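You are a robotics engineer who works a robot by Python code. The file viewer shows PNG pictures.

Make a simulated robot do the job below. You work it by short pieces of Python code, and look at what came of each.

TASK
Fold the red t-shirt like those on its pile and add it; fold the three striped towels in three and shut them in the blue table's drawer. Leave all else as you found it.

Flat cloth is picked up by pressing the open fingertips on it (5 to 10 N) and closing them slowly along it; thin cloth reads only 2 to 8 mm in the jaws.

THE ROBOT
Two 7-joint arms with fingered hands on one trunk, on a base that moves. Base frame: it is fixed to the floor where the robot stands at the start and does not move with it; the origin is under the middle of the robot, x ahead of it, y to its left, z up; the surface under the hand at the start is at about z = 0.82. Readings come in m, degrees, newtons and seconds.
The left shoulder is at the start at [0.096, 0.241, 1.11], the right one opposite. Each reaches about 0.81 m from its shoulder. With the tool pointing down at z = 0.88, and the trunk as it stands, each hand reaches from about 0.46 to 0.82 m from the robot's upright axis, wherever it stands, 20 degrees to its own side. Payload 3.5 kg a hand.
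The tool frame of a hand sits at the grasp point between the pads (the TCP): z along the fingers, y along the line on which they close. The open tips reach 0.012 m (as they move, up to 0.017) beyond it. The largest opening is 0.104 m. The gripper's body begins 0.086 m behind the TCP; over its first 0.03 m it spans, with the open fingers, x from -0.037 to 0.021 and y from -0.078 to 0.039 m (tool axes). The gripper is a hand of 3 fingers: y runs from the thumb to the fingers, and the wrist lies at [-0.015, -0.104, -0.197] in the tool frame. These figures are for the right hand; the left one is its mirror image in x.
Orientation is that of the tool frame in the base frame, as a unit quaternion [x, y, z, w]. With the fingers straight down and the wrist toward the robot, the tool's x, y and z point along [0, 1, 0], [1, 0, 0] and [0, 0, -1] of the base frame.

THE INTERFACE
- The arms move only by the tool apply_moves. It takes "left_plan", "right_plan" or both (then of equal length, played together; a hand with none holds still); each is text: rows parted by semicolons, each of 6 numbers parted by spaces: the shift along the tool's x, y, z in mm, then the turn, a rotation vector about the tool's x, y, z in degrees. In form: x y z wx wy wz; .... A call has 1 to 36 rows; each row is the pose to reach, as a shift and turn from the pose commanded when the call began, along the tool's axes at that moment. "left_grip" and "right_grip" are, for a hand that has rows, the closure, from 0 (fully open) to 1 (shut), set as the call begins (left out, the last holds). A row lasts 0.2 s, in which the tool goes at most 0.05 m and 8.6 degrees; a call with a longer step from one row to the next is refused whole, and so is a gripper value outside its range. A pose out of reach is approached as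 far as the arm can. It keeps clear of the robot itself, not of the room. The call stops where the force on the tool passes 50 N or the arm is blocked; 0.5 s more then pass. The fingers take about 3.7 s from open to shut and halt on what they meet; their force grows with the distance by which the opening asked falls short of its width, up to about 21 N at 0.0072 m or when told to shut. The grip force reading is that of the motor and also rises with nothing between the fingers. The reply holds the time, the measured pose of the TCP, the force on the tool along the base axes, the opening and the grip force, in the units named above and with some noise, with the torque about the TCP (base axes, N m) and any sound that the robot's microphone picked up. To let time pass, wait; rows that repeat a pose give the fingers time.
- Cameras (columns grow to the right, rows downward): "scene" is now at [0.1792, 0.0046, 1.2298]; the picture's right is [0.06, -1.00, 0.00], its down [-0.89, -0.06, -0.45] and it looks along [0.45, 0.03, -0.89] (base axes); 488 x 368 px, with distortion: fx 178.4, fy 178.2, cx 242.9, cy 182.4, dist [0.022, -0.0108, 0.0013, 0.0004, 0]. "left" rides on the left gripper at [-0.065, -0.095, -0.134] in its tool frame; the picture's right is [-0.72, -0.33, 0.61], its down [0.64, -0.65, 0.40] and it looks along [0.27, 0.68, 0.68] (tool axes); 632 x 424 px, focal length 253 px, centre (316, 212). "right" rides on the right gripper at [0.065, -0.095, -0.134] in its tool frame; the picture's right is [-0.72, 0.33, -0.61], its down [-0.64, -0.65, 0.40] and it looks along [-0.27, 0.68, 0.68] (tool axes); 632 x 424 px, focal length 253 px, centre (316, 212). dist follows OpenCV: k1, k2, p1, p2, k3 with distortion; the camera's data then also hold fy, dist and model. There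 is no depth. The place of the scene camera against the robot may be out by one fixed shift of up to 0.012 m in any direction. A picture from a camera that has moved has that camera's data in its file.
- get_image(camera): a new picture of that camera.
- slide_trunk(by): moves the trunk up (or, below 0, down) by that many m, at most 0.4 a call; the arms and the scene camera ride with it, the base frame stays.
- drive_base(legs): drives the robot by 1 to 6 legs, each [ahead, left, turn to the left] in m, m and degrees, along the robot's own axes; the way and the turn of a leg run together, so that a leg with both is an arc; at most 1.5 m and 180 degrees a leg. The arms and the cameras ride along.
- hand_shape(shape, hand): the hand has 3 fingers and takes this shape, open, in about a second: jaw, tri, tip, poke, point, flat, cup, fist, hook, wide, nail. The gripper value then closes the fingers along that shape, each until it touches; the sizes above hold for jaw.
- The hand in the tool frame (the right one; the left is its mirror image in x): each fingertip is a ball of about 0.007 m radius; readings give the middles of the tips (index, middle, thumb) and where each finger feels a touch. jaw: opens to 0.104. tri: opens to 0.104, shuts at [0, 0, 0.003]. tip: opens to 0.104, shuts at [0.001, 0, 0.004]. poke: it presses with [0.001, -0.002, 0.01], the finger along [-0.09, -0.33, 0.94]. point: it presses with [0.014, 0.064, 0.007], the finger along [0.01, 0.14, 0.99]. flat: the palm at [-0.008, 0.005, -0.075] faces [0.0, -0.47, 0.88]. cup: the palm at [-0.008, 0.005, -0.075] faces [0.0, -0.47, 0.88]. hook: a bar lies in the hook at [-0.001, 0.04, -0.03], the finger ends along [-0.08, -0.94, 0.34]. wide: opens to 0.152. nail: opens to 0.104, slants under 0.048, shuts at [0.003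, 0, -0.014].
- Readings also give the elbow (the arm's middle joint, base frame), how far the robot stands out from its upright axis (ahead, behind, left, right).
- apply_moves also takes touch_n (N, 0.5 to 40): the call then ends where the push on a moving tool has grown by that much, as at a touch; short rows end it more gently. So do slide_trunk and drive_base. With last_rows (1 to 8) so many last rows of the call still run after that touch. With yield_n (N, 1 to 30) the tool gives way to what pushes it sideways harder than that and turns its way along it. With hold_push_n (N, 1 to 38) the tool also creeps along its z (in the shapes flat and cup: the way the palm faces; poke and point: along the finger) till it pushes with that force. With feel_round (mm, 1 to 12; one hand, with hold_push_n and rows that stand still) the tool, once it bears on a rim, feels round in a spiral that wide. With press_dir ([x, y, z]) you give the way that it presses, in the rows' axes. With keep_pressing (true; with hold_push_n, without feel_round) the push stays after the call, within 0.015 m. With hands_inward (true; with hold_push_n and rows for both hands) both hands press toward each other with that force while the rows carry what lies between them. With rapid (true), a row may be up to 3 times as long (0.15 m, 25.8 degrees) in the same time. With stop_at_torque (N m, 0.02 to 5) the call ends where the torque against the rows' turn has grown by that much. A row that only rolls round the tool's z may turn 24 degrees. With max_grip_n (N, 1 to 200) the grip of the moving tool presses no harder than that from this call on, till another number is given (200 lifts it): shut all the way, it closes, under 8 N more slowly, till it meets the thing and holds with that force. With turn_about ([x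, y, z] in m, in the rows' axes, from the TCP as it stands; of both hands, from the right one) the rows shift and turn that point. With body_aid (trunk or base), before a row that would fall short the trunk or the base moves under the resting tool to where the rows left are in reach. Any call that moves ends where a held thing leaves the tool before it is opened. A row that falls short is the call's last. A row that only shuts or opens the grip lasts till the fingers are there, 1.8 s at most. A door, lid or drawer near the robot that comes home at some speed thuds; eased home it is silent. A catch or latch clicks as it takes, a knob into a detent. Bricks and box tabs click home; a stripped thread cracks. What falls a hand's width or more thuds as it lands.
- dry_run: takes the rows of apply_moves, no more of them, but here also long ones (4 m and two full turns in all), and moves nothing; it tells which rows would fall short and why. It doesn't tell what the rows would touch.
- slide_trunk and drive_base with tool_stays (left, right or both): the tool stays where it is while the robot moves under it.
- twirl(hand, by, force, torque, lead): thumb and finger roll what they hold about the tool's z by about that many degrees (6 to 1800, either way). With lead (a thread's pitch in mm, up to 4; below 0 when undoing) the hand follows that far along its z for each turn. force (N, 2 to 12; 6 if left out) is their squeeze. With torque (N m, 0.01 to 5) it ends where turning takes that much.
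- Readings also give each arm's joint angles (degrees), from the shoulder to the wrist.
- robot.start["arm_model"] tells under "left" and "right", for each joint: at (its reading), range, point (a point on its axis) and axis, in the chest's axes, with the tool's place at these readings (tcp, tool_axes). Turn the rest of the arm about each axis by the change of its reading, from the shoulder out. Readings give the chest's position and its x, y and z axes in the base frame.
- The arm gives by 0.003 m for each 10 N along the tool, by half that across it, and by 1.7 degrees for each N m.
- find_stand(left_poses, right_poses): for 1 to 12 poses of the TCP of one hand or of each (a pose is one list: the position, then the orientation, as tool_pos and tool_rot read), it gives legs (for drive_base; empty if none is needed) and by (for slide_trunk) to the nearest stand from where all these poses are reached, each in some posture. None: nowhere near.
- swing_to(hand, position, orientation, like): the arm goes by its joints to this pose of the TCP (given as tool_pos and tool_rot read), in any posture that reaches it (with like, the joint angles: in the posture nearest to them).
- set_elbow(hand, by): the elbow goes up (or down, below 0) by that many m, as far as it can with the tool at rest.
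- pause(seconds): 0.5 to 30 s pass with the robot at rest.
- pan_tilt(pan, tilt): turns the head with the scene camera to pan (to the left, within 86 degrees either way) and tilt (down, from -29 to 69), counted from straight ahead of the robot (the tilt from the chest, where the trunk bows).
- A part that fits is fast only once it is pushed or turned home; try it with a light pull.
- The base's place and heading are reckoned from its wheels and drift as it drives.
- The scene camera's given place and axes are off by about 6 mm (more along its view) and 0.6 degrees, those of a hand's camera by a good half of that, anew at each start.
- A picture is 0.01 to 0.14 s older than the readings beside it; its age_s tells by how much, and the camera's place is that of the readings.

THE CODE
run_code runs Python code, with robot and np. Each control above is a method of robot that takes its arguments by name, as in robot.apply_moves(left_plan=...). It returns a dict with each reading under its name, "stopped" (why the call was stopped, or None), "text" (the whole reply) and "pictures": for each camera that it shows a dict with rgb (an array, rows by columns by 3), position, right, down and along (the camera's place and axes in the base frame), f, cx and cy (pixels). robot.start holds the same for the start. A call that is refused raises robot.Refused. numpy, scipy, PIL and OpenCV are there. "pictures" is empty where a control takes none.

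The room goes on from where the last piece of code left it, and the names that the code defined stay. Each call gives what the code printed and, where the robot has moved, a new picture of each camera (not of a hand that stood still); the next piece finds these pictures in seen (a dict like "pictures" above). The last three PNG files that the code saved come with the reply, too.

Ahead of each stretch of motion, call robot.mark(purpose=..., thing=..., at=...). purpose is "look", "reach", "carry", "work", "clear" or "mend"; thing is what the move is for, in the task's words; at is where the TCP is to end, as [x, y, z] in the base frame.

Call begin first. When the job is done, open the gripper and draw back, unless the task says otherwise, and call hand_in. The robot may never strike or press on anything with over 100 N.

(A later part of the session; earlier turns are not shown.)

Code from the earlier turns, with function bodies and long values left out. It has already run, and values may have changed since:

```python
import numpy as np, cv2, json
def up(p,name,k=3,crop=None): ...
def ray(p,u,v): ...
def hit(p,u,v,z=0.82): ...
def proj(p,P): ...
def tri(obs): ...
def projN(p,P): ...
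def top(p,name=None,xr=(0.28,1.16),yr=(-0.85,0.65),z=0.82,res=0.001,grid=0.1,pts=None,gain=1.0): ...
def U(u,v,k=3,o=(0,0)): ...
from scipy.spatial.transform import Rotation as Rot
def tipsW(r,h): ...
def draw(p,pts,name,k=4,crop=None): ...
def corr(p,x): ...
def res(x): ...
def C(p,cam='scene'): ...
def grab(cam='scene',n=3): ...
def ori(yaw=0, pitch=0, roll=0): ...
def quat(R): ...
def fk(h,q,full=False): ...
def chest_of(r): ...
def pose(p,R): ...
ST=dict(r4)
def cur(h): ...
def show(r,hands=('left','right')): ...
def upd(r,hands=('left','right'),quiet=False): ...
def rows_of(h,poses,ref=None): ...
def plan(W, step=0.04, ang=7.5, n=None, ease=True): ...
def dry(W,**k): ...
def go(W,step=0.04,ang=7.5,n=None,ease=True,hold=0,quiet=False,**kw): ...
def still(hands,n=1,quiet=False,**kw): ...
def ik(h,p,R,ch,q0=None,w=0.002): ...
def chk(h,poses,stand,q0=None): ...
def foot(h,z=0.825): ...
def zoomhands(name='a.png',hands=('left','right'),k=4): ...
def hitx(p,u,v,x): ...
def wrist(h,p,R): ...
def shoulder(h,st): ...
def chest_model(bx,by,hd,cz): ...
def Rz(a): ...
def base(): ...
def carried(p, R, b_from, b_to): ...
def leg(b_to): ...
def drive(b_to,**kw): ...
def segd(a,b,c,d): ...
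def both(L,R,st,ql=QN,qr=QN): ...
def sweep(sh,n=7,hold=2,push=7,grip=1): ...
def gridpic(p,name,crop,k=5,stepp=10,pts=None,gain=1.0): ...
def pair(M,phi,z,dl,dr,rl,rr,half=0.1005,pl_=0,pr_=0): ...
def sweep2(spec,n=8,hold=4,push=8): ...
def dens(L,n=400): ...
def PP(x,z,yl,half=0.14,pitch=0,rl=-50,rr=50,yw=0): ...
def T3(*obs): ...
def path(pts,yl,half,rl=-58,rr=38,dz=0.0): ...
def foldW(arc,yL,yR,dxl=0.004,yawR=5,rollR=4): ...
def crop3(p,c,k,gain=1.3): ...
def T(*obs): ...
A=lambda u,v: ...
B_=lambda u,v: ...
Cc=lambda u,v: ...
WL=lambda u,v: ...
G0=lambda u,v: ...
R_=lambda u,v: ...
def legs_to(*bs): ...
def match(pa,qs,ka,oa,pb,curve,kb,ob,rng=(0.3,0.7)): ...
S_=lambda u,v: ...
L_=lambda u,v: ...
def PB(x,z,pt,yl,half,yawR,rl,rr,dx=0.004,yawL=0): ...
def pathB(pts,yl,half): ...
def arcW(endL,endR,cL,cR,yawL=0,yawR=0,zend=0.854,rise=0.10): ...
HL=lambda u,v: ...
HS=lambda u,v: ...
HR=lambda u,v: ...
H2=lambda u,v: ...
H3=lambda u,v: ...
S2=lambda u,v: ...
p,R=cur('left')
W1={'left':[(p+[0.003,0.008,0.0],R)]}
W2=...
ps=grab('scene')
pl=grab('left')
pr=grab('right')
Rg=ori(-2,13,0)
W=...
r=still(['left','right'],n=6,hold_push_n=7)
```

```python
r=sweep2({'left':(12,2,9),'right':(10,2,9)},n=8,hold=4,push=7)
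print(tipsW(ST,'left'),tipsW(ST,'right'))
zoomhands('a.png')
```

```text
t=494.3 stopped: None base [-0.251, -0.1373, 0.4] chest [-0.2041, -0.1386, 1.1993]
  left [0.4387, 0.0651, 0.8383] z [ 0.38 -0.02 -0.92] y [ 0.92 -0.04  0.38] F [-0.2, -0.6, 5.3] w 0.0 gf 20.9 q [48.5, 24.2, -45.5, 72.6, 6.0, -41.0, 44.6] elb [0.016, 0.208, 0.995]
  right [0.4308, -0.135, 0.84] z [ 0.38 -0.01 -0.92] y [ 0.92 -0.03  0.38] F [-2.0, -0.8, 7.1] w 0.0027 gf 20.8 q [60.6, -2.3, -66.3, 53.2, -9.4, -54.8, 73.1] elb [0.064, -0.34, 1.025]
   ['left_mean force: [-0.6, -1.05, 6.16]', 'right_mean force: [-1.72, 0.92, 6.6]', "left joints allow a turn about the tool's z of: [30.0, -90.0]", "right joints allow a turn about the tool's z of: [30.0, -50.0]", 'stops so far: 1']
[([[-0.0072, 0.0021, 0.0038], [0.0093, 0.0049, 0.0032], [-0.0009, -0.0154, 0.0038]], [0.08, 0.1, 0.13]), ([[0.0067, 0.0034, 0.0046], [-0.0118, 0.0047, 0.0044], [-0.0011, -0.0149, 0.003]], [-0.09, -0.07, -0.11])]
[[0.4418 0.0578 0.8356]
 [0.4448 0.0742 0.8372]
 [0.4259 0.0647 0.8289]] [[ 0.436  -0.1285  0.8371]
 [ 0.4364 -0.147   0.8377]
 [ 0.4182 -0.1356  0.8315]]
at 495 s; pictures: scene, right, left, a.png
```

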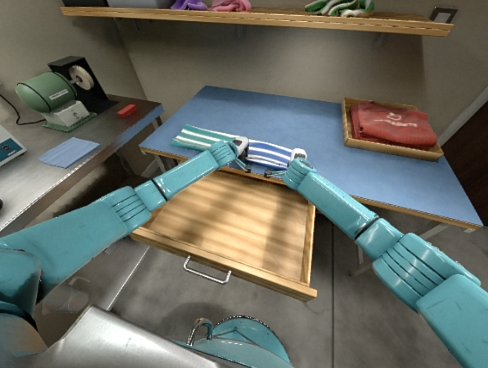

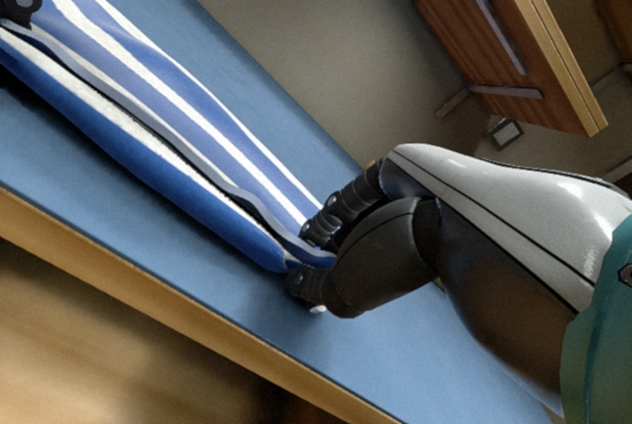

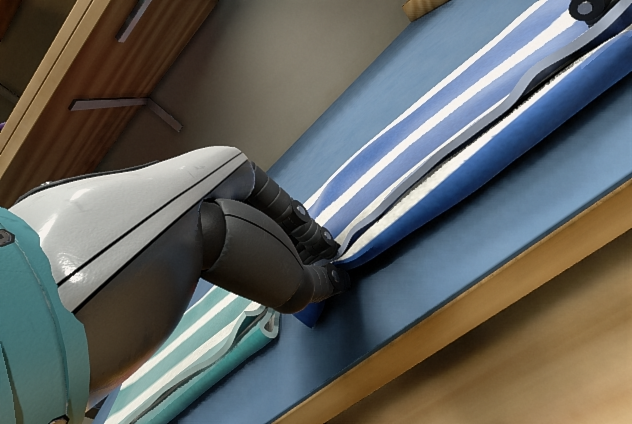

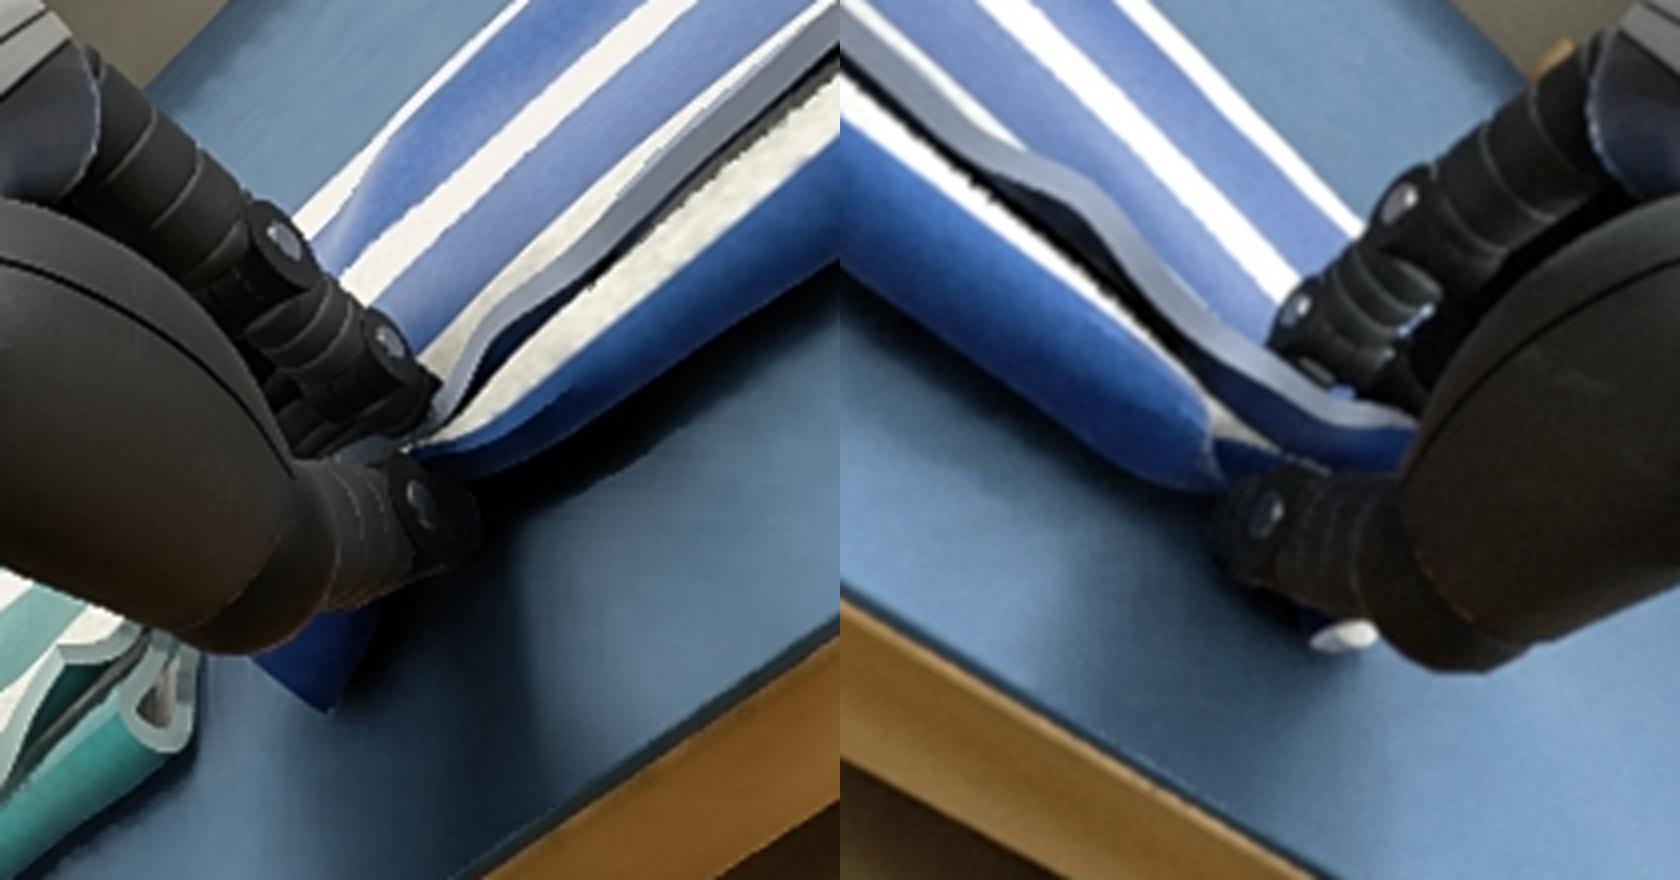

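```python
robot.mark(purpose='carry',thing='blue striped towel',at=[0.26,0.02,0.727])
yl,yr=0.0651,-0.135
W={'left':[((0.428,yl-0.010,0.856),ori(-2,24,0)),((0.385,yl-0.036,0.862),ori(-1,26,0)),((0.335,yl-0.044,0.838),ori(0,26,0))],
   'right':[((0.422,yr-0.010,0.857),ori(-2,24,0)),((0.382,yr-0.036,0.862),ori(-1,26,0)),((0.335,yr-0.044,0.838),ori(0,26,0))]}
W2={h:W[h]+[((0.295,y-0.044,0.775),ori(0,23,0)),((0.255,y-0.044,0.728),ori(0,20,0))] for h,y in (('left',yl),('right',yr))}
d=dry(W2)
if 'every row is in reach' in d['text']:
    r=go(W,step=0.018)
    print(r['left_fingertips'],r['right_fingertips'])
    ps=grab('scene');gridpic(ps,'s.png',(110,110,340,310),k=5)
```

```text
8 rows; every row is in reach
left fingertips at the last pose, as now bent (base frame): [[0.259, 0.014, 0.723], [0.26, 0.031, 0.724], [0.241, 0.02, 0.718]]
right fingertips at the last pose, as now bent (base frame): [[0.259, -0.171, 0.723], [0.26, -0.19, 0.723], [0.24, -0.179, 0.717]]
t=497.0 stopped: None base [-0.251, -0.1372, 0.4] chest [-0.2029, -0.1383, 1.1992]
  left [0.335, 0.0214, 0.8355] z [ 0.43  0.   -0.9 ] y [0.9  0.01 0.43] F [0.4, -1.4, 0.5] w 0.0 gf 21.3 q [31.0, 26.5, -44.1, 100.8, -13.5, -56.6, 56.8] elb [-0.055, 0.219, 0.949]
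  right [0.3352, -0.1794, 0.8347] z [ 0.43  0.   -0.9 ] y [0.9  0.   0.43] F [-0.4, 1.9, 0.8] w 0.0003 gf 20.9 q [47.9, 16.4, -68.9, 90.9, -16.2, -68.7, 75.2] elb [0.018, -0.438, 0.977]
   ["left joints allow a turn about the tool's z of: [60.0, -170.0]", "right joints allow a turn about the tool's z of: [120.0, -80.0]", 'stops so far: 1']
[[-0.0075, 0.0039, 0.004], [0.0111, 0.0047, 0.0039], [-0.0001, -0.0152, 0.0033]] [[0.0062, 0.003, 0.0045], [-0.0066, 0.0033, 0.0041], [0.0005, -0.0157, 0.0035]]
at 497 s; pictures: scene, right, left, s.png
```

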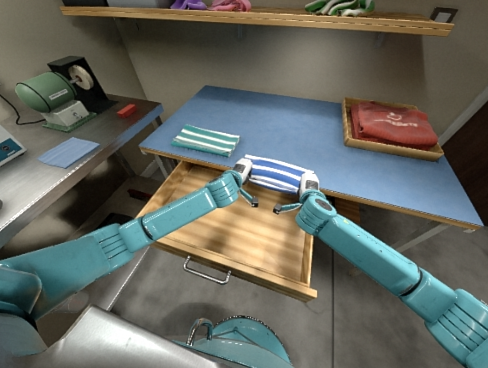

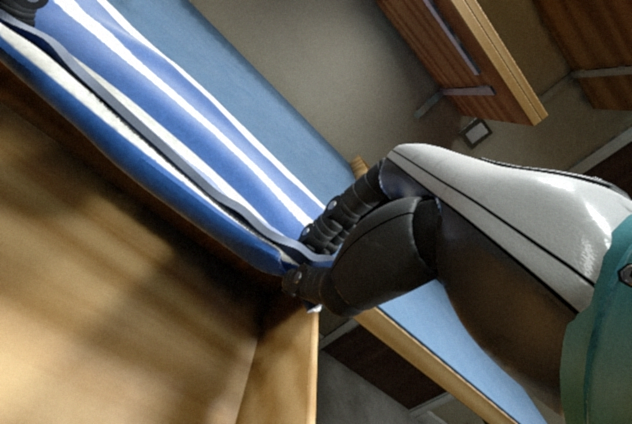

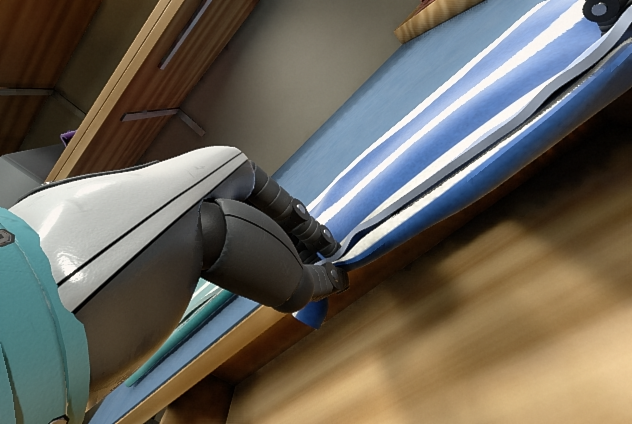

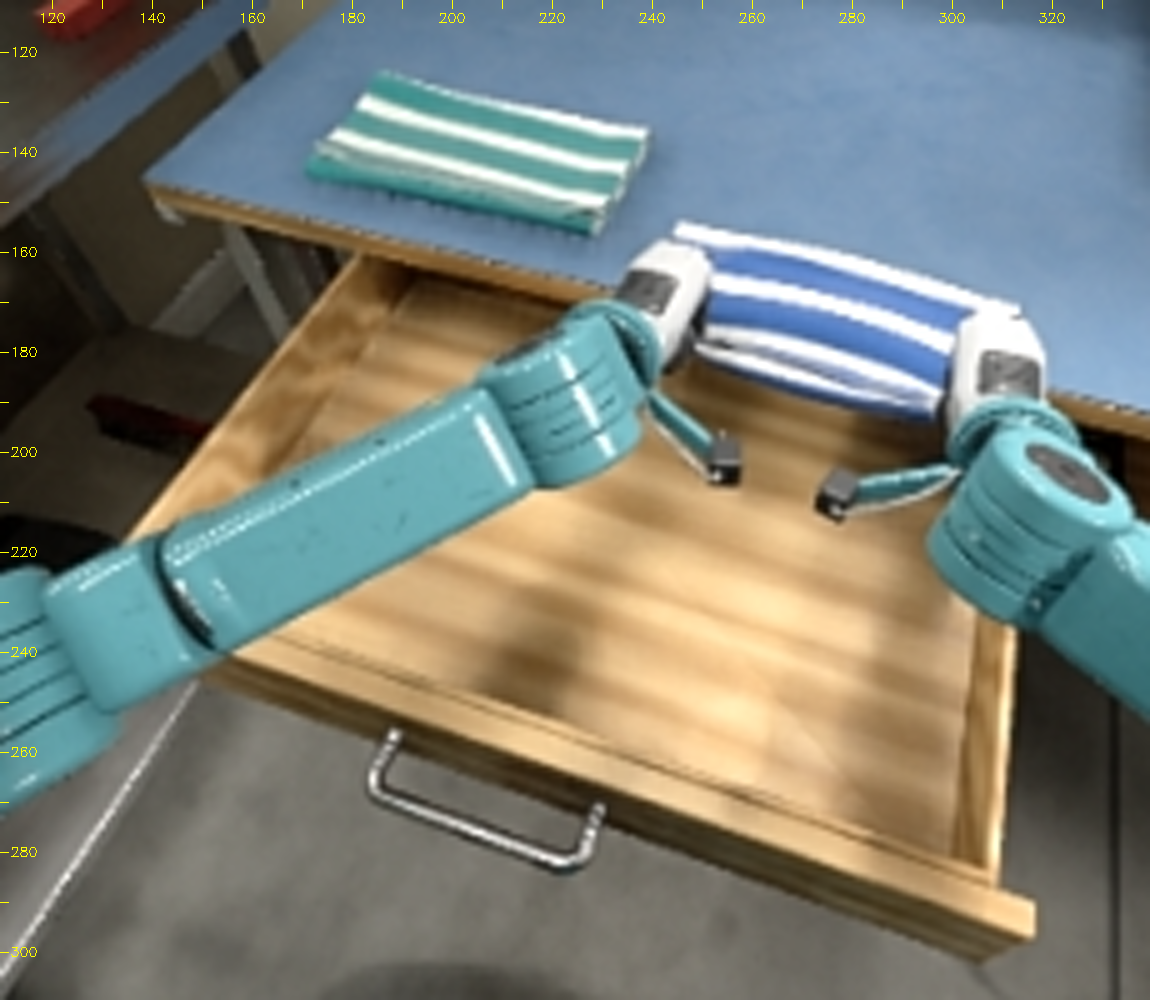

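```python
pr=grab('right');gridpic(pr,'r.png',(220,220,400,424),k=5,gain=1.3)
for (u,v) in [(309,380),(309,420),(317,380),(317,420)]: print((u,v),np.round(hit(pr,u,v,0.787),3))
for (u,v) in [(247,380),(238,420)]: print((u,v),np.round(hit(pr,u,v,0.703),3))
for h,y in (('left',yl),('right',yr)):
    print(chk(h,[((0.295,y-0.044,0.775),ori(0,23,0)),((0.255,y-0.044,0.728),ori(0,20,0))],(-0.251,-0.137,0.4,1.199),ST[h+'_joint angles']))
```

```text
(309, 380) [ 0.301 -0.228  0.787]
(309, 420) [ 0.279 -0.23   0.787]
(317, 380) [ 0.304 -0.235  0.787]
(317, 420) [ 0.281 -0.236  0.787]
(247, 380) [ 0.336 -0.228  0.703]
(238, 420) [ 0.306 -0.23   0.703]
left [0.295 0.021 0.775] err 0.0 [ 24  26 -46  99 -20 -53  61] elb [-0.09  0.22  0.93] wr [0.12 0.04 0.92]
left [0.255 0.021 0.728] err 0.0 [ 18  27 -46  98 -24 -50  65] elb [-0.12  0.22  0.92] wr [0.09 0.04 0.88]
[ 17.9398  26.5123 -46.4071  97.8876 -24.2823 -50.3246  65.1238]
right [ 0.295 -0.179  0.775] err 0.0 [ 42  17 -72  90 -22 -67  80] elb [-0.01 -0.44  0.95] wr [ 0.12 -0.19  0.92]
right [ 0.255 -0.179  0.728] err 0.0 [ 37  17 -74  89 -25 -67  84] elb [-0.03 -0.44  0.94] wr [ 0.09 -0.19  0.88]
[ 36.6567  17.3162 -74.0846  88.6941 -24.823  -66.6781  84.2557]
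at 497 s; pictures: r.png
```

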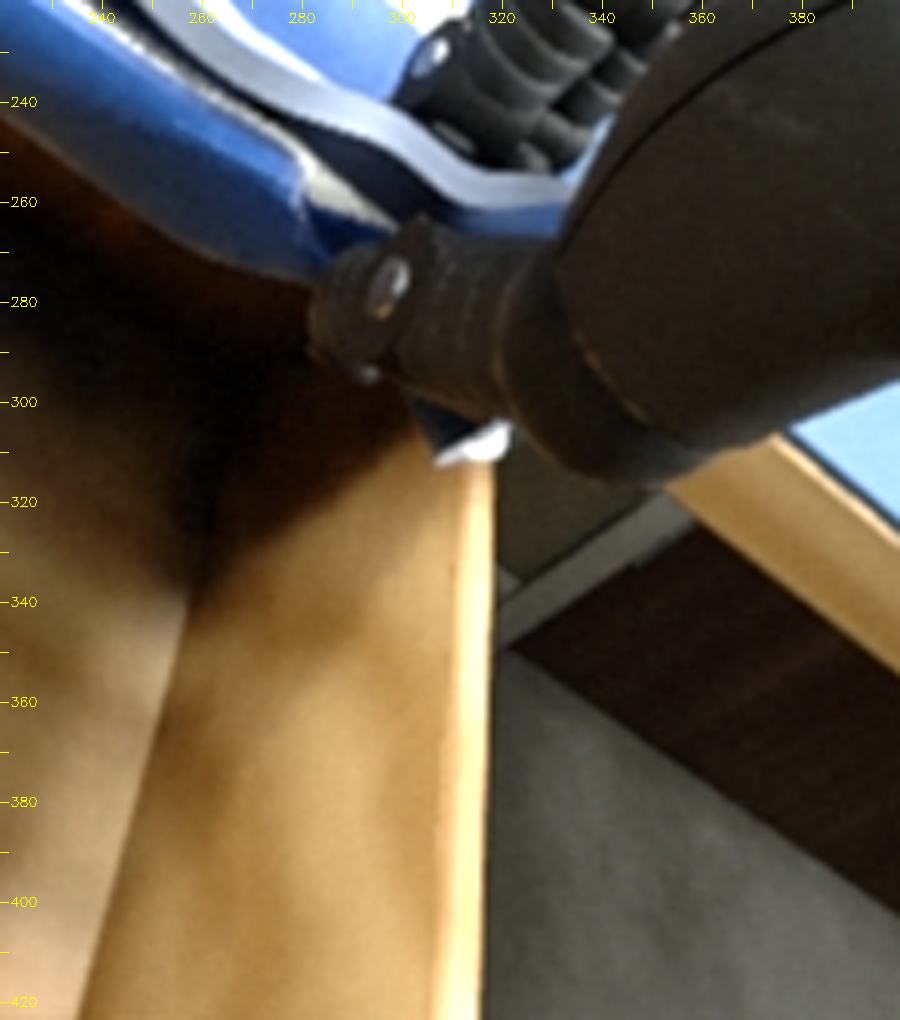

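```python
print(np.round(hit(ps,313,171,0.835),3),np.round(hit(ps,244.5,155.5,0.835),3),np.round(hit(pr,307,312,0.83),3))
W={h:[((0.305,y-0.044,0.780),ori(0,23,0)),((0.278,y-0.044,0.742),ori(0,21,0)),((0.248,y-0.045,0.728),ori(0,20,0))] for h,y in (('left',yl),('right',yr))}
r=go(W,step=0.014,hold=2)
print(r['left_fingertips'],r['right_fingertips'])
ps=grab('scene');gridpic(ps,'s.png',(110,110,340,310),k=5)
```

```text
[ 0.444 -0.211  0.835] [0.449 0.065 0.835] [ 0.301 -0.186  0.83 ]
t=499.9 stopped: None base [-0.2509, -0.1372, 0.4] chest [-0.2029, -0.1383, 1.1992]
  left [0.2481, 0.0206, 0.7277] z [ 0.35 -0.   -0.94] y [ 0.94 -0.    0.35] F [0.5, -1.2, 0.6] w 0.0 gf 20.9 q [16.2, 27.0, -45.7, 98.9, -25.1, -49.9, 65.4] elb [-0.123, 0.221, 0.925]
  right [0.2483, -0.1789, 0.7285] z [ 0.35 -0.   -0.94] y [ 0.94 -0.    0.35] F [0.4, 1.4, 1.1] w 0.0003 gf 20.9 q [36.1, 17.1, -74.9, 89.1, -25.7, -67.5, 85.0] elb [-0.034, -0.44, 0.94]
   ['left_mean force: [0.11, -1.04, 0.88]', 'right_mean force: [-0.07, 1.31, 0.91]', "left joints allow a turn about the tool's z of: [90.0, -70.0]", "right joints allow a turn about the tool's z of: [70.0, -100.0]", 'stops so far: 1']
[[-0.0065, 0.003, 0.0038], [0.0111, 0.0047, 0.0039], [-0.0001, -0.0152, 0.0033]] [[0.0052, 0.0015, 0.0036], [-0.0066, 0.0033, 0.0041], [0.0005, -0.0157, 0.0035]]
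at 500 s; pictures: scene, right, left, s.png
```

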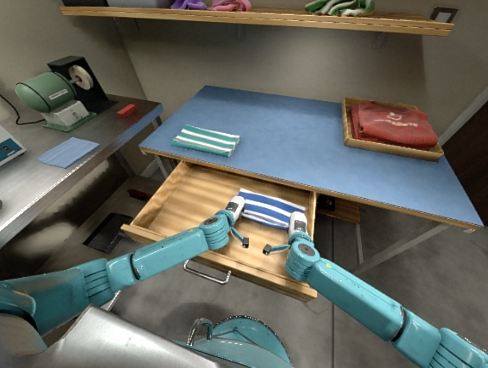

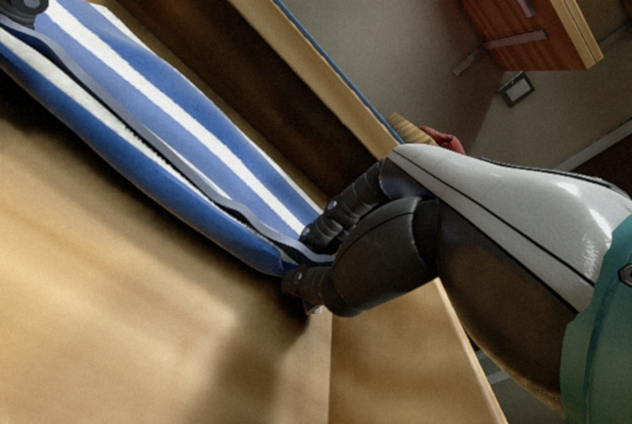

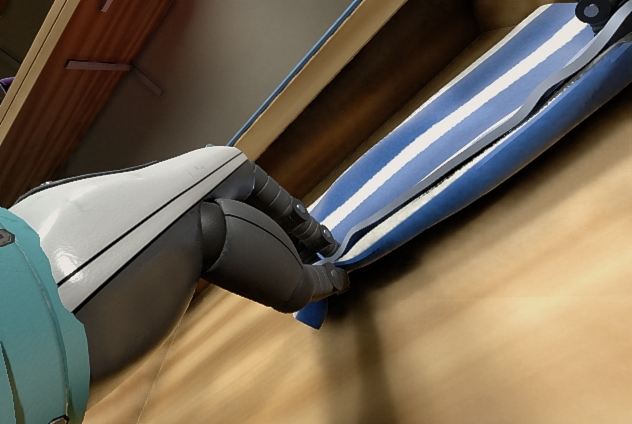

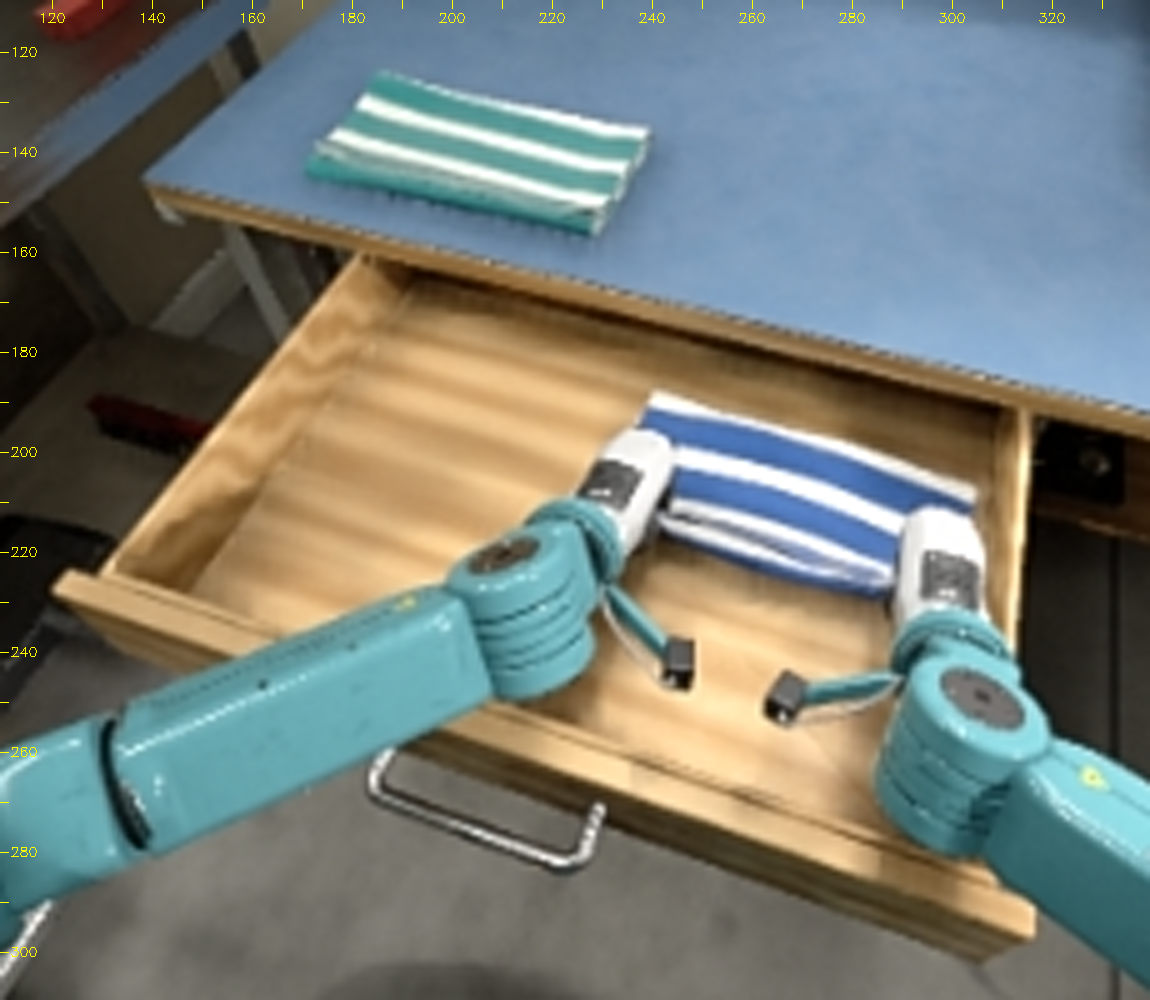

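```python
print(np.round(hit(ps,240,188.5,0.722),3),np.round(hit(ps,305,208,0.722),3))
top(ps,'t.png',xr=(0.0,0.62),yr=(-0.32,0.45),z=0.712,res=0.0007,grid=0.05)
```

```text
[0.362 0.057 0.722] [ 0.347 -0.219  0.722]
at 500 s; pictures: t.png
```

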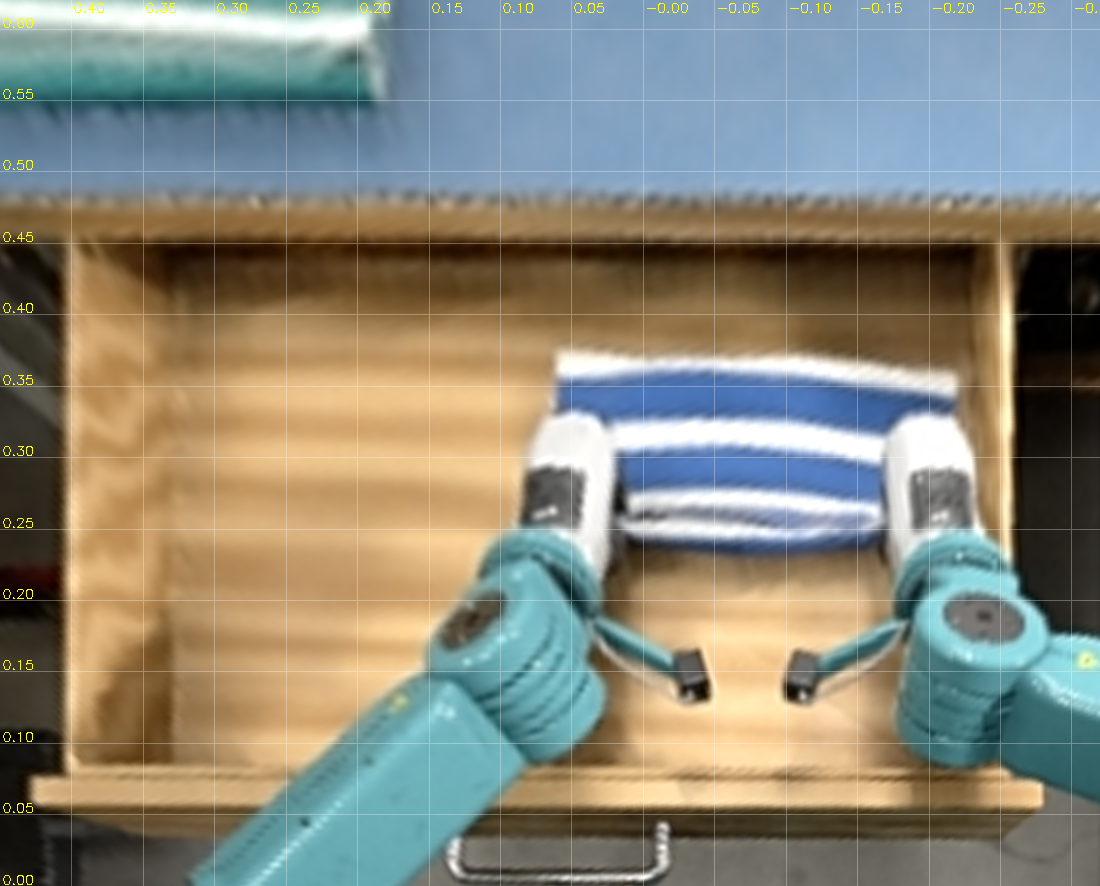

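```python
W={h:[((0.250,y-0.051,0.726),ori(0,22,0))] for h,y in (('left',yl),('right',yr))}
r=go(W,step=0.005)
robot.mark(purpose='clear',thing='blue striped towel',at=[0.24,0.02,0.88])
W={h:[((0.243,y-0.051,0.728),ori(0,22,0))] for h,y in (('left',yl),('right',yr))}
r=go(W,n=4,ease=False,left_grip=0.76,right_grip=0.76)
W={h:[((0.222,y-0.051,0.733),ori(0,20,0)),((0.208,y-0.050,0.755),ori(0,17,0)),((0.225,y-0.046,0.83),ori(0,14,0))] for h,y in (('left',yl),('right',yr))}
r=go(W,step=0.016)
ps=grab('scene');gridpic(ps,'s.png',(110,110,340,310),k=5)
```

```text
t=500.8 stopped: None base [-0.251, -0.1372, 0.4] chest [-0.2029, -0.1383, 1.1992]
  left [0.2496, 0.0137, 0.7262] z [ 0.37  0.01 -0.93] y [ 0.93 -0.    0.37] F [-0.4, -0.9, 0.8] w 0.0 gf 21.1 q [15.6, 25.2, -45.8, 97.7, -29.0, -49.5, 66.7] elb [-0.125, 0.212, 0.92]
  right [0.2491, -0.186, 0.7259] z [ 0.37  0.   -0.93] y [0.93 0.   0.37] F [-0.7, 2.5, 0.1] w 0.0003 gf 20.6 q [35.5, 18.2, -75.0, 89.1, -27.8, -66.3, 86.4] elb [-0.038, -0.446, 0.939]
   ["left joints allow a turn about the tool's z of: [330.0, -60.0]", "right joints allow a turn about the tool's z of: [70.0, -350.0]", 'stops so far: 1']
t=502.2 stopped: None base [-0.251, -0.1372, 0.4] chest [-0.2029, -0.1384, 1.1992]
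  left [0.2433, 0.0143, 0.7275] z [ 0.37 -0.   -0.93] y [0.93 0.   0.37] F [0.3, -0.8, 0.5] w 0.0278 gf 0.1 q [14.4, 25.8, -45.5, 99.1, -29.5, -49.4, 67.2] elb [-0.131, 0.215, 0.92]
  right [0.2428, -0.1862, 0.7273] z [ 0.37 -0.   -0.93] y [0.93 0.   0.37] F [-0.3, 1.0, 0.8] w 0.0257 gf 0.1 q [34.8, 18.6, -75.1, 90.5, -28.3, -67.1, 86.2] elb [-0.041, -0.448, 0.938]
   ["left joints allow a turn about the tool's z of: [100.0, -60.0]", "right joints allow a turn about the tool's z of: [70.0, -350.0]", 'stops so far: 1']
t=504.5 stopped: None base [-0.251, -0.1372, 0.4] chest [-0.2029, -0.1383, 1.1989]
  left [0.2251, 0.0188, 0.831] z [ 0.25 -0.   -0.97] y [0.97 0.   0.25] F [-0.2, -1.0, -0.2] w 0.0273 gf 0.1 q [20.7, 31.3, -42.6, 121.5, -6.9, -73.9, 52.7] elb [-0.103, 0.243, 0.94]
  right [0.2253, -0.1811, 0.8304] z [ 0.25  0.01 -0.97] y [0.97 0.   0.25] F [-0.5, 0.5, 0.1] w 0.0257 gf 0.1 q [40.1, 20.5, -68.2, 111.8, -10.1, -85.9, 70.3] elb [-0.017, -0.459, 0.956]
   ["left joints allow a turn about the tool's z of: [270.0, -80.0]", "right joints allow a turn about the tool's z of: [60.0, -260.0]", 'stops so far: 1']
at 504 s; pictures: scene, right, left, s.png
```

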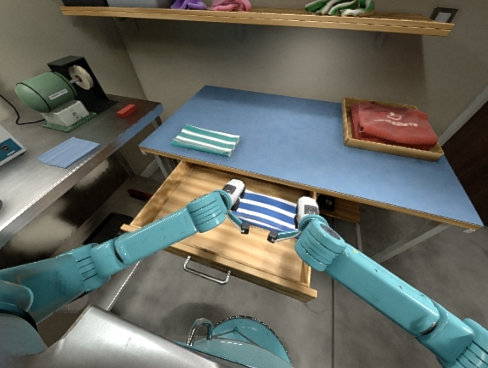

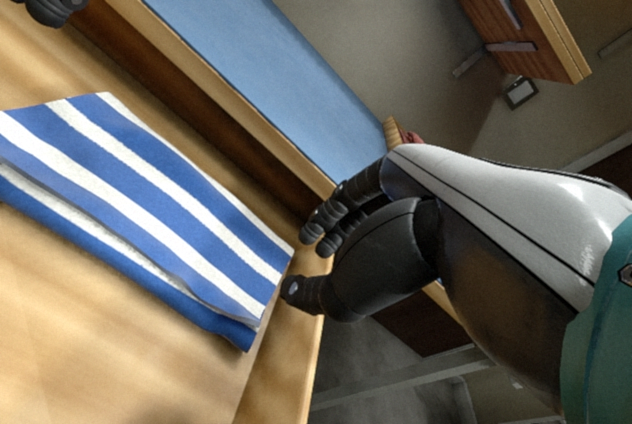

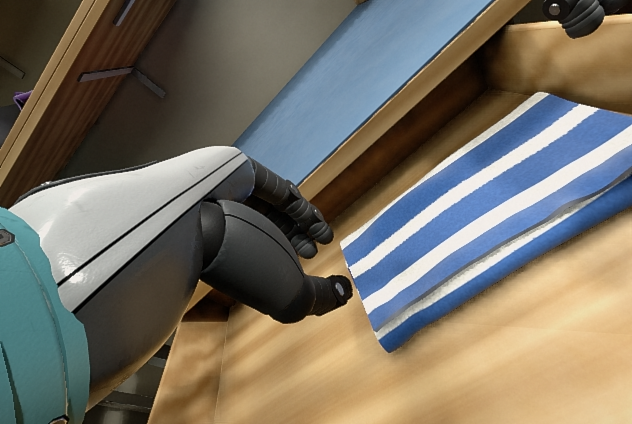

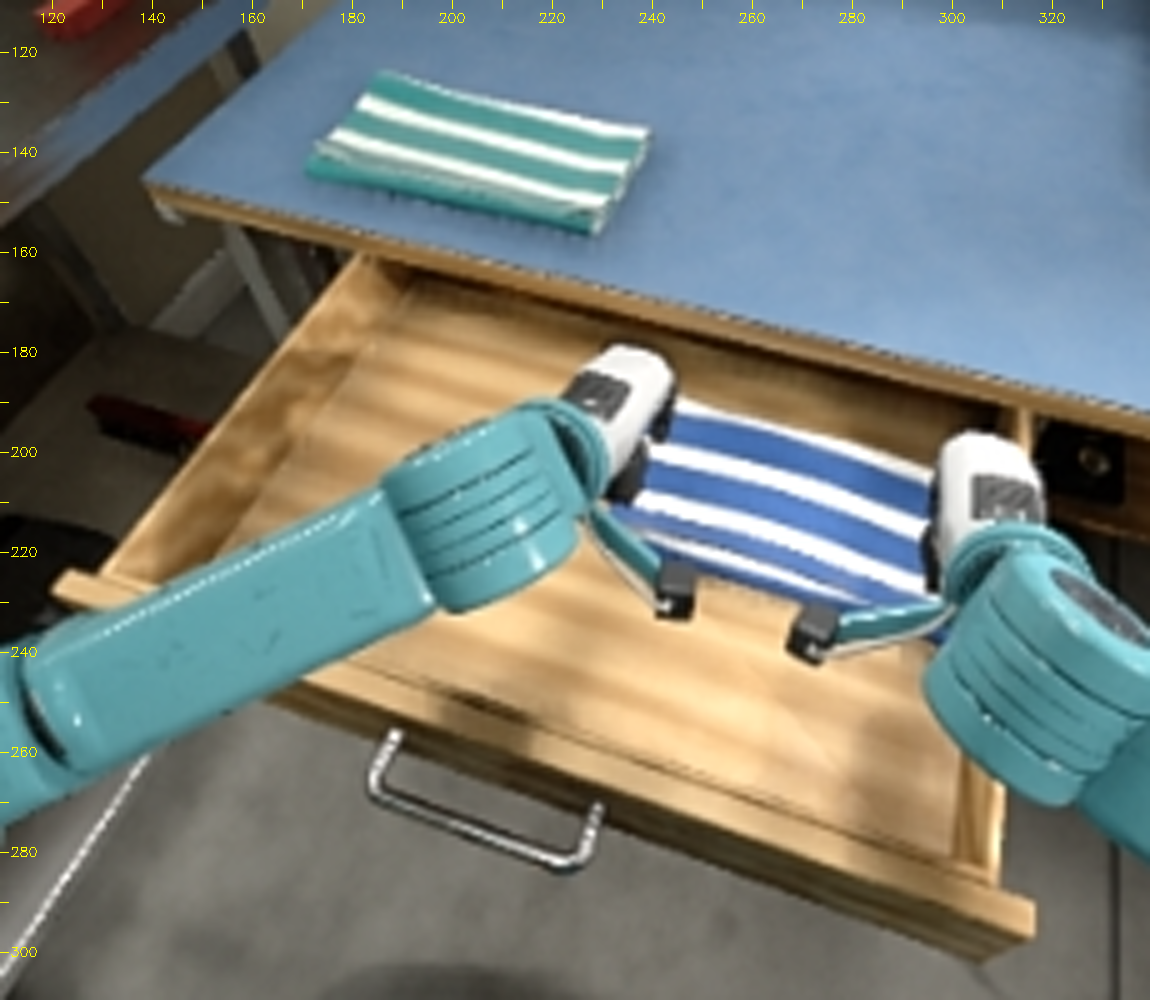

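```python
top(ps,'t.png',xr=(0.3,0.7),yr=(0.0,0.65),z=0.832,res=0.0006,grid=0.05)
pl=grab('left');pr=grab('right')
print('blue corners',T((pl,388,352,1,(0,0)),(ps,235,216,1,(0,0))), np.round(hit(pl,388,352,0.712),3),np.round(hit(pl,341,243,0.72),3),np.round(hit(pr,247,352,0.712),3),np.round(hit(pr,294,250,0.72),3),np.round(hit(pr,108,92,0.72),3))
for st in [(-0.25,0.10,0,1.199),(-0.235,0.10,0,1.199),(-0.25,0.12,0,1.199),(-0.25,0.10,5,1.199)]:
    print(st)
    chk('left',[((0.443,0.366,0.838),ori(0,13,0)),((0.455,0.366,0.838),ori(0,22,0)),((0.335,0.286,0.838),ori(0,26,0)),((0.25,0.286,0.727),ori(0,21,0))],st,[53.0, 24.9, -47.8, 71.9, 18.6, -49.8, 38.1])
    chk('right',[((0.443,0.166,0.838),ori(0,13,0)),((0.455,0.166,0.838),ori(0,22,0)),((0.335,0.086,0.838),ori(0,26,0)),((0.25,0.086,0.727),ori(0,21,0))],st,[63.2, -3.2, -63.8, 51.9, 3.1, -58.7, 63.7])
print(robot.start['arm_model']['right'])
```

```text
blue corners (array([0.173, 0.011, 0.814]), np.float64(12.3)) [0.214 0.051 0.712] [0.364 0.052 0.72 ] [ 0.215 -0.214  0.712] [ 0.354 -0.221  0.72 ] [0.367 0.056 0.72 ]
(-0.25, 0.1, 0, 1.199)
left [0.443 0.366 0.838] err 0.0 [ 55  29 -46  67  24 -46  33] elb [0.03 0.47 1.02] wr [0.3  0.38 1.01]
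left [0.455 0.366 0.838] err 0.0 [ 50  28 -43  68  13 -37  39] elb [0.02 0.47 1.01] wr [0.28 0.38 0.98]
left [0.335 0.286 0.838] err 0.0 [ 27  29 -38 103 -11 -54  52] elb [-0.07  0.47  0.95] wr [0.15 0.3  0.97]
left [0.25  0.286 0.727] err 0.0 [ 12  28 -39 100 -24 -46  62] elb [-0.14  0.47  0.92] wr [0.08 0.3  0.87]
right [0.443 0.166 0.838] err 6.5 [ 76 -21 -88  17  25 -41  69] elb [ 0.07 -0.01  1.09] wr [0.29 0.14 1.01]
right [0.455 0.166 0.838] err 5.7 [ 73 -21 -90  17  10 -38  83] elb [ 0.07 -0.01  1.08] wr [0.28 0.14 0.98]
right [0.335 0.086 0.838] err 0.0 [ 66  14 -93  88  -6 -74  95] elb [ 0.07 -0.19  1.04] wr [0.15 0.07 0.97]
right [0.25  0.086 0.727] err 0.0 [  54   13 -100   85  -14  -75  104] elb [ 0.03 -0.18  0.98] wr [0.08 0.07 0.87]
(-0.235, 0.1, 0, 1.199)
left [0.443 0.366 0.838] err 0.0 [ 52  32 -46  73  23 -47  36] elb [0.04 0.48 1.02] wr [0.3  0.38 1.01]
left [0.455 0.366 0.838] err 0.0 [ 47  31 -42  73  12 -39  41] elb [0.02 0.48 1.  ] wr [0.28 0.38 0.98]
left [0.335 0.286 0.838] err 0.0 [ 26  30 -39 106 -12 -55  54] elb [-0.06  0.48  0.95] wr [0.15 0.3  0.97]
left [0.25  0.286 0.727] err 0.0 [ 10  29 -40 103 -26 -47  64] elb [-0.13  0.47  0.93] wr [0.08 0.3  0.87]
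right [0.443 0.166 0.838] err 0.0 [ 69 -19 -64  26   3 -48  64] elb [ 0.08 -0.02  1.08] wr [0.3  0.15 1.01]
right [0.455 0.166 0.838] err 0.0 [ 67 -18 -69  28  -9 -45  76] elb [ 0.08 -0.02  1.06] wr [0.28 0.15 0.98]
right [0.335 0.086 0.838] err 0.0 [ 49  13 -72  92 -18 -73  77] elb [ 0.04 -0.18  0.98] wr [0.15 0.07 0.97]
right [0.25  0.086 0.727] err 0.0 [ 37  14 -79  88 -27 -71  88] elb [-0.01 -0.18  0.94] wr [0.08 0.07 0.87]
(-0.25, 0.12, 0, 1.199)
left [0.443 0.366 0.838] err 0.0 [ 55  27 -47  68  22 -47  35] elb [0.04 0.48 1.02] wr [0.3  0.38 1.01]
left [0.455 0.366 0.838] err 0.0 [ 50  26 -44  68  10 -38  41] elb [0.02 0.48 1.  ] wr [0.28 0.38 0.98]
left [0.335 0.286 0.838] err 0.0 [ 29  27 -41 102 -13 -56  54] elb [-0.06  0.48  0.94] wr [0.15 0.3  0.97]
left [0.25  0.286 0.727] err 0.0 [ 14  26 -42  99 -26 -48  64] elb [-0.13  0.48  0.92] wr [0.08 0.3  0.87]
right [0.443 0.166 0.838] err 0.1 [ 71 -19 -63  21   5 -44  61] elb [0.07 0.   1.08] wr [0.3  0.15 1.01]
right [0.455 0.166 0.838] err 0.0 [ 68 -17 -68  24  -8 -41  75] elb [ 0.07 -0.01  1.07] wr [0.28 0.15 0.98]
right [0.335 0.086 0.838] err 0.0 [ 49  16 -70  91 -17 -70  76] elb [ 0.02 -0.18  0.98] wr [0.15 0.07 0.97]
right [0.25  0.086 0.727] err 0.0 [ 37  16 -77  88 -26 -68  86] elb [-0.03 -0.18  0.94] wr [0.08 0.07 0.87]
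(-0.25, 0.1, 5, 1.199)
left [0.443 0.366 0.838] err 0.0 [ 59  21 -49  58  25 -43  29] elb [0.03 0.45 1.03] wr [0.3  0.38 1.01]
left [0.455 0.366 0.838] err 0.0 [ 55  20 -46  59  14 -34  35] elb [0.01 0.45 1.01] wr [0.28 0.38 0.98]
left [0.335 0.286 0.838] err 0.0 [ 31  22 -41  98 -10 -52  48] elb [-0.08  0.45  0.94] wr [0.15 0.3  0.97]
left [0.25  0.286 0.727] err 0.0 [ 16  23 -41  96 -23 -44  56] elb [-0.15  0.45  0.92] wr [0.08 0.3  0.87]
right [0.443 0.166 0.838] err 0.0 [ 68 -10 -63  35   3 -53  64] elb [ 0.09 -0.03  1.06] wr [0.3  0.15 1.01]
right [0.455 0.166 0.838] err 0.0 [ 66 -10 -67  36  -8 -49  76] elb [ 0.09 -0.04  1.05] wr [0.28 0.15 0.98]
right [0.335 0.086 0.838] err 0.0 [ 48  18 -69  94 -18 -74  78] elb [ 0.04 -0.19  0.98] wr [0.15 0.07 0.97]
right [0.25  0.086 0.727] err 0.0 [ 36  18 -76  90 -27 -72  89] elb [-0.01 -0.19  0.94] wr [0.08 0.07 0.87]
{'at': [72.97, 46.36, -54.31, 121.98, -134.34, 94.43, -120.58], 'range': [[-66.0, 170.0], [-23.0, 147.0], [-147.0, 147.0], [2.0, 144.0], [-164.0, 164.0], [-115.0, 115.0], [-172.0, 172.0]], 'point': [[0.02, -0.1735, 0.0], [0.02, -0.2405, 0.0], [0.0797, -0.306, -0.0183], [0.2401, -0.4427, -0.0499], [0.2916, -0.3753, -0.0102], [0.3431, -0.2127, 0.072], [0.3848, -0.2127, 0.0361]], 'axis': [[0.0, -1.0, 0.0], [-0.2928, 0.0, -0.9562], [0.6599, -0.7237, -0.2021], [-0.1659, -0.4026, 0.9002], [0.2722, 0.8587, 0.4342], [-0.5619, 0.5082, -0.6527], [0.7578, -0.0001, -0.6525]], 'slides': [False, False, False, False, False, False, False], 'tcp': [0.4871, -0.1977, -0.0986], 'tool_axes': [[-0.0003, 1.0, -0.0005], [0.9772, 0.0004, 0.2125], [0.2125, -0.0004, -0.9772]]}
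at 504 s; pictures: t.png
```

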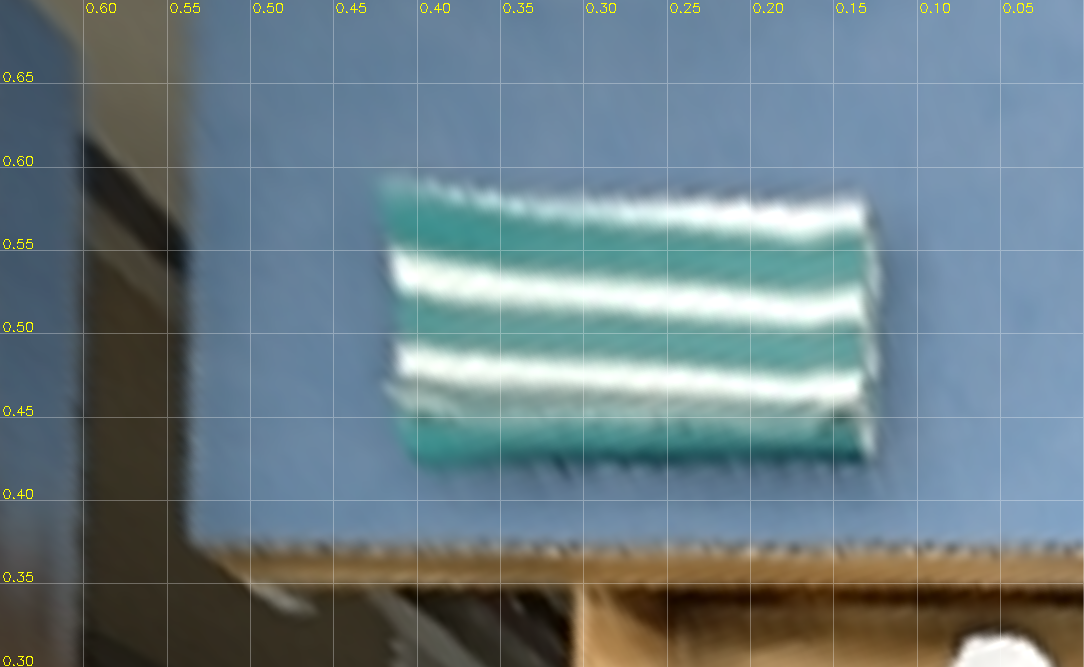

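```python
def carry_frame(p,R,bfrom,bto):
    # pose that, held fixed to the robot at stand bto, is (p,R); given for stand bfrom
    Ra=Rot.from_euler('z',bfrom[2],degrees=True).as_matrix();Rb=Rot.from_euler('z',bto[2],degrees=True).as_matrix()
    loc=Rb.T@(np.array(p)-np.array([bto[0],bto[1],0]))
    return Ra@loc+np.array([bfrom[0],bfrom[1],0]),Ra@Rb.T@R
B2=(-0.243,0.13,5);B1=tuple(ST['robot x, y, heading'])
robot.mark(purpose='reach',thing='teal striped towel',at=[0.443,0.366,0.838])
W={}
for h,y in (('left',0.366),('right',0.166)):
    p,R=carry_frame((0.405,y,0.892),ori(0,13,0),B1,B2)
    p0=cur(h)[0]
    W[h]=[((0.29,0.6*p0[1]+0.4*p[1],0.878),None),(p,R)]
print(W['left'][1][0],W['right'][1][0])
d=dry(W)
if 'every row is in reach' in d['text']:
    r=go(W,left_grip=0.57,right_grip=0.57)
    r=drive(list(B2))
    ps=grab('scene');pl=grab('left');pr=grab('right')
    up(pl,'l.png',2);up(pr,'r.png',2)
```

```text
[0.4138 0.0461 0.892 ] [ 0.3978 -0.1533  0.892 ]
7 rows; every row is in reach
left fingertips at the last pose, as now bent (base frame): [[0.434, 0.039, 0.891], [0.434, 0.056, 0.891], [0.394, 0.048, 0.883]]
right fingertips at the last pose, as now bent (base frame): [[0.417, -0.15, 0.892], [0.417, -0.167, 0.893], [0.378, -0.152, 0.884]]
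t=506.4 stopped: None base [-0.251, -0.1372, 0.4] chest [-0.2028, -0.1383, 1.1987]
  left [0.414, 0.0461, 0.8903] z [ 0.22 -0.02 -0.98] y [ 0.97 -0.08  0.22] F [-0.3, -0.8, 0.3] w 0.0446 gf 0.1 q [51.5, 23.0, -39.0, 82.1, 19.1, -61.4, 30.7] elb [0.029, 0.204, 1.006]
  right [0.3973, -0.1539, 0.8928] z [ 0.22 -0.02 -0.97] y [ 0.97 -0.08  0.22] F [-0.7, 0.5, 0.1] w 0.0435 gf 0.0 q [61.3, 2.5, -58.2, 71.2, 2.5, -74.6, 60.4] elb [0.07, -0.367, 1.029]
   ["left joints allow a turn about the tool's z of: [80.0, -100.0]", "right joints allow a turn about the tool's z of: [50.0, -90.0]", 'stops so far: 1']
t=508.6 stopped: None base [-0.2433, 0.1347, 4.9] chest [-0.1929, 0.1368, 1.1988]
  left [0.4074, 0.369, 0.8905] z [ 0.22 -0.   -0.98] y [ 0.98 -0.    0.22] F [0.2, -0.5, 0.7] w 0.0446 gf 0.2 q [51.4, 23.1, -39.0, 82.3, 18.9, -61.3, 30.9] elb [0.011, 0.496, 1.006]
  right [0.4068, 0.1682, 0.8925] z [ 0.22 -0.01 -0.97] y [ 0.97 -0.01  0.22] F [-0.3, 0.9, 0.6] w 0.0435 gf 0.1 q [61.3, 2.6, -58.3, 71.1, 2.4, -74.4, 60.5] elb [0.097, -0.07, 1.029]
   ['stops so far: 1']
at 509 s; pictures: scene, right, left, l.png, r.png
```

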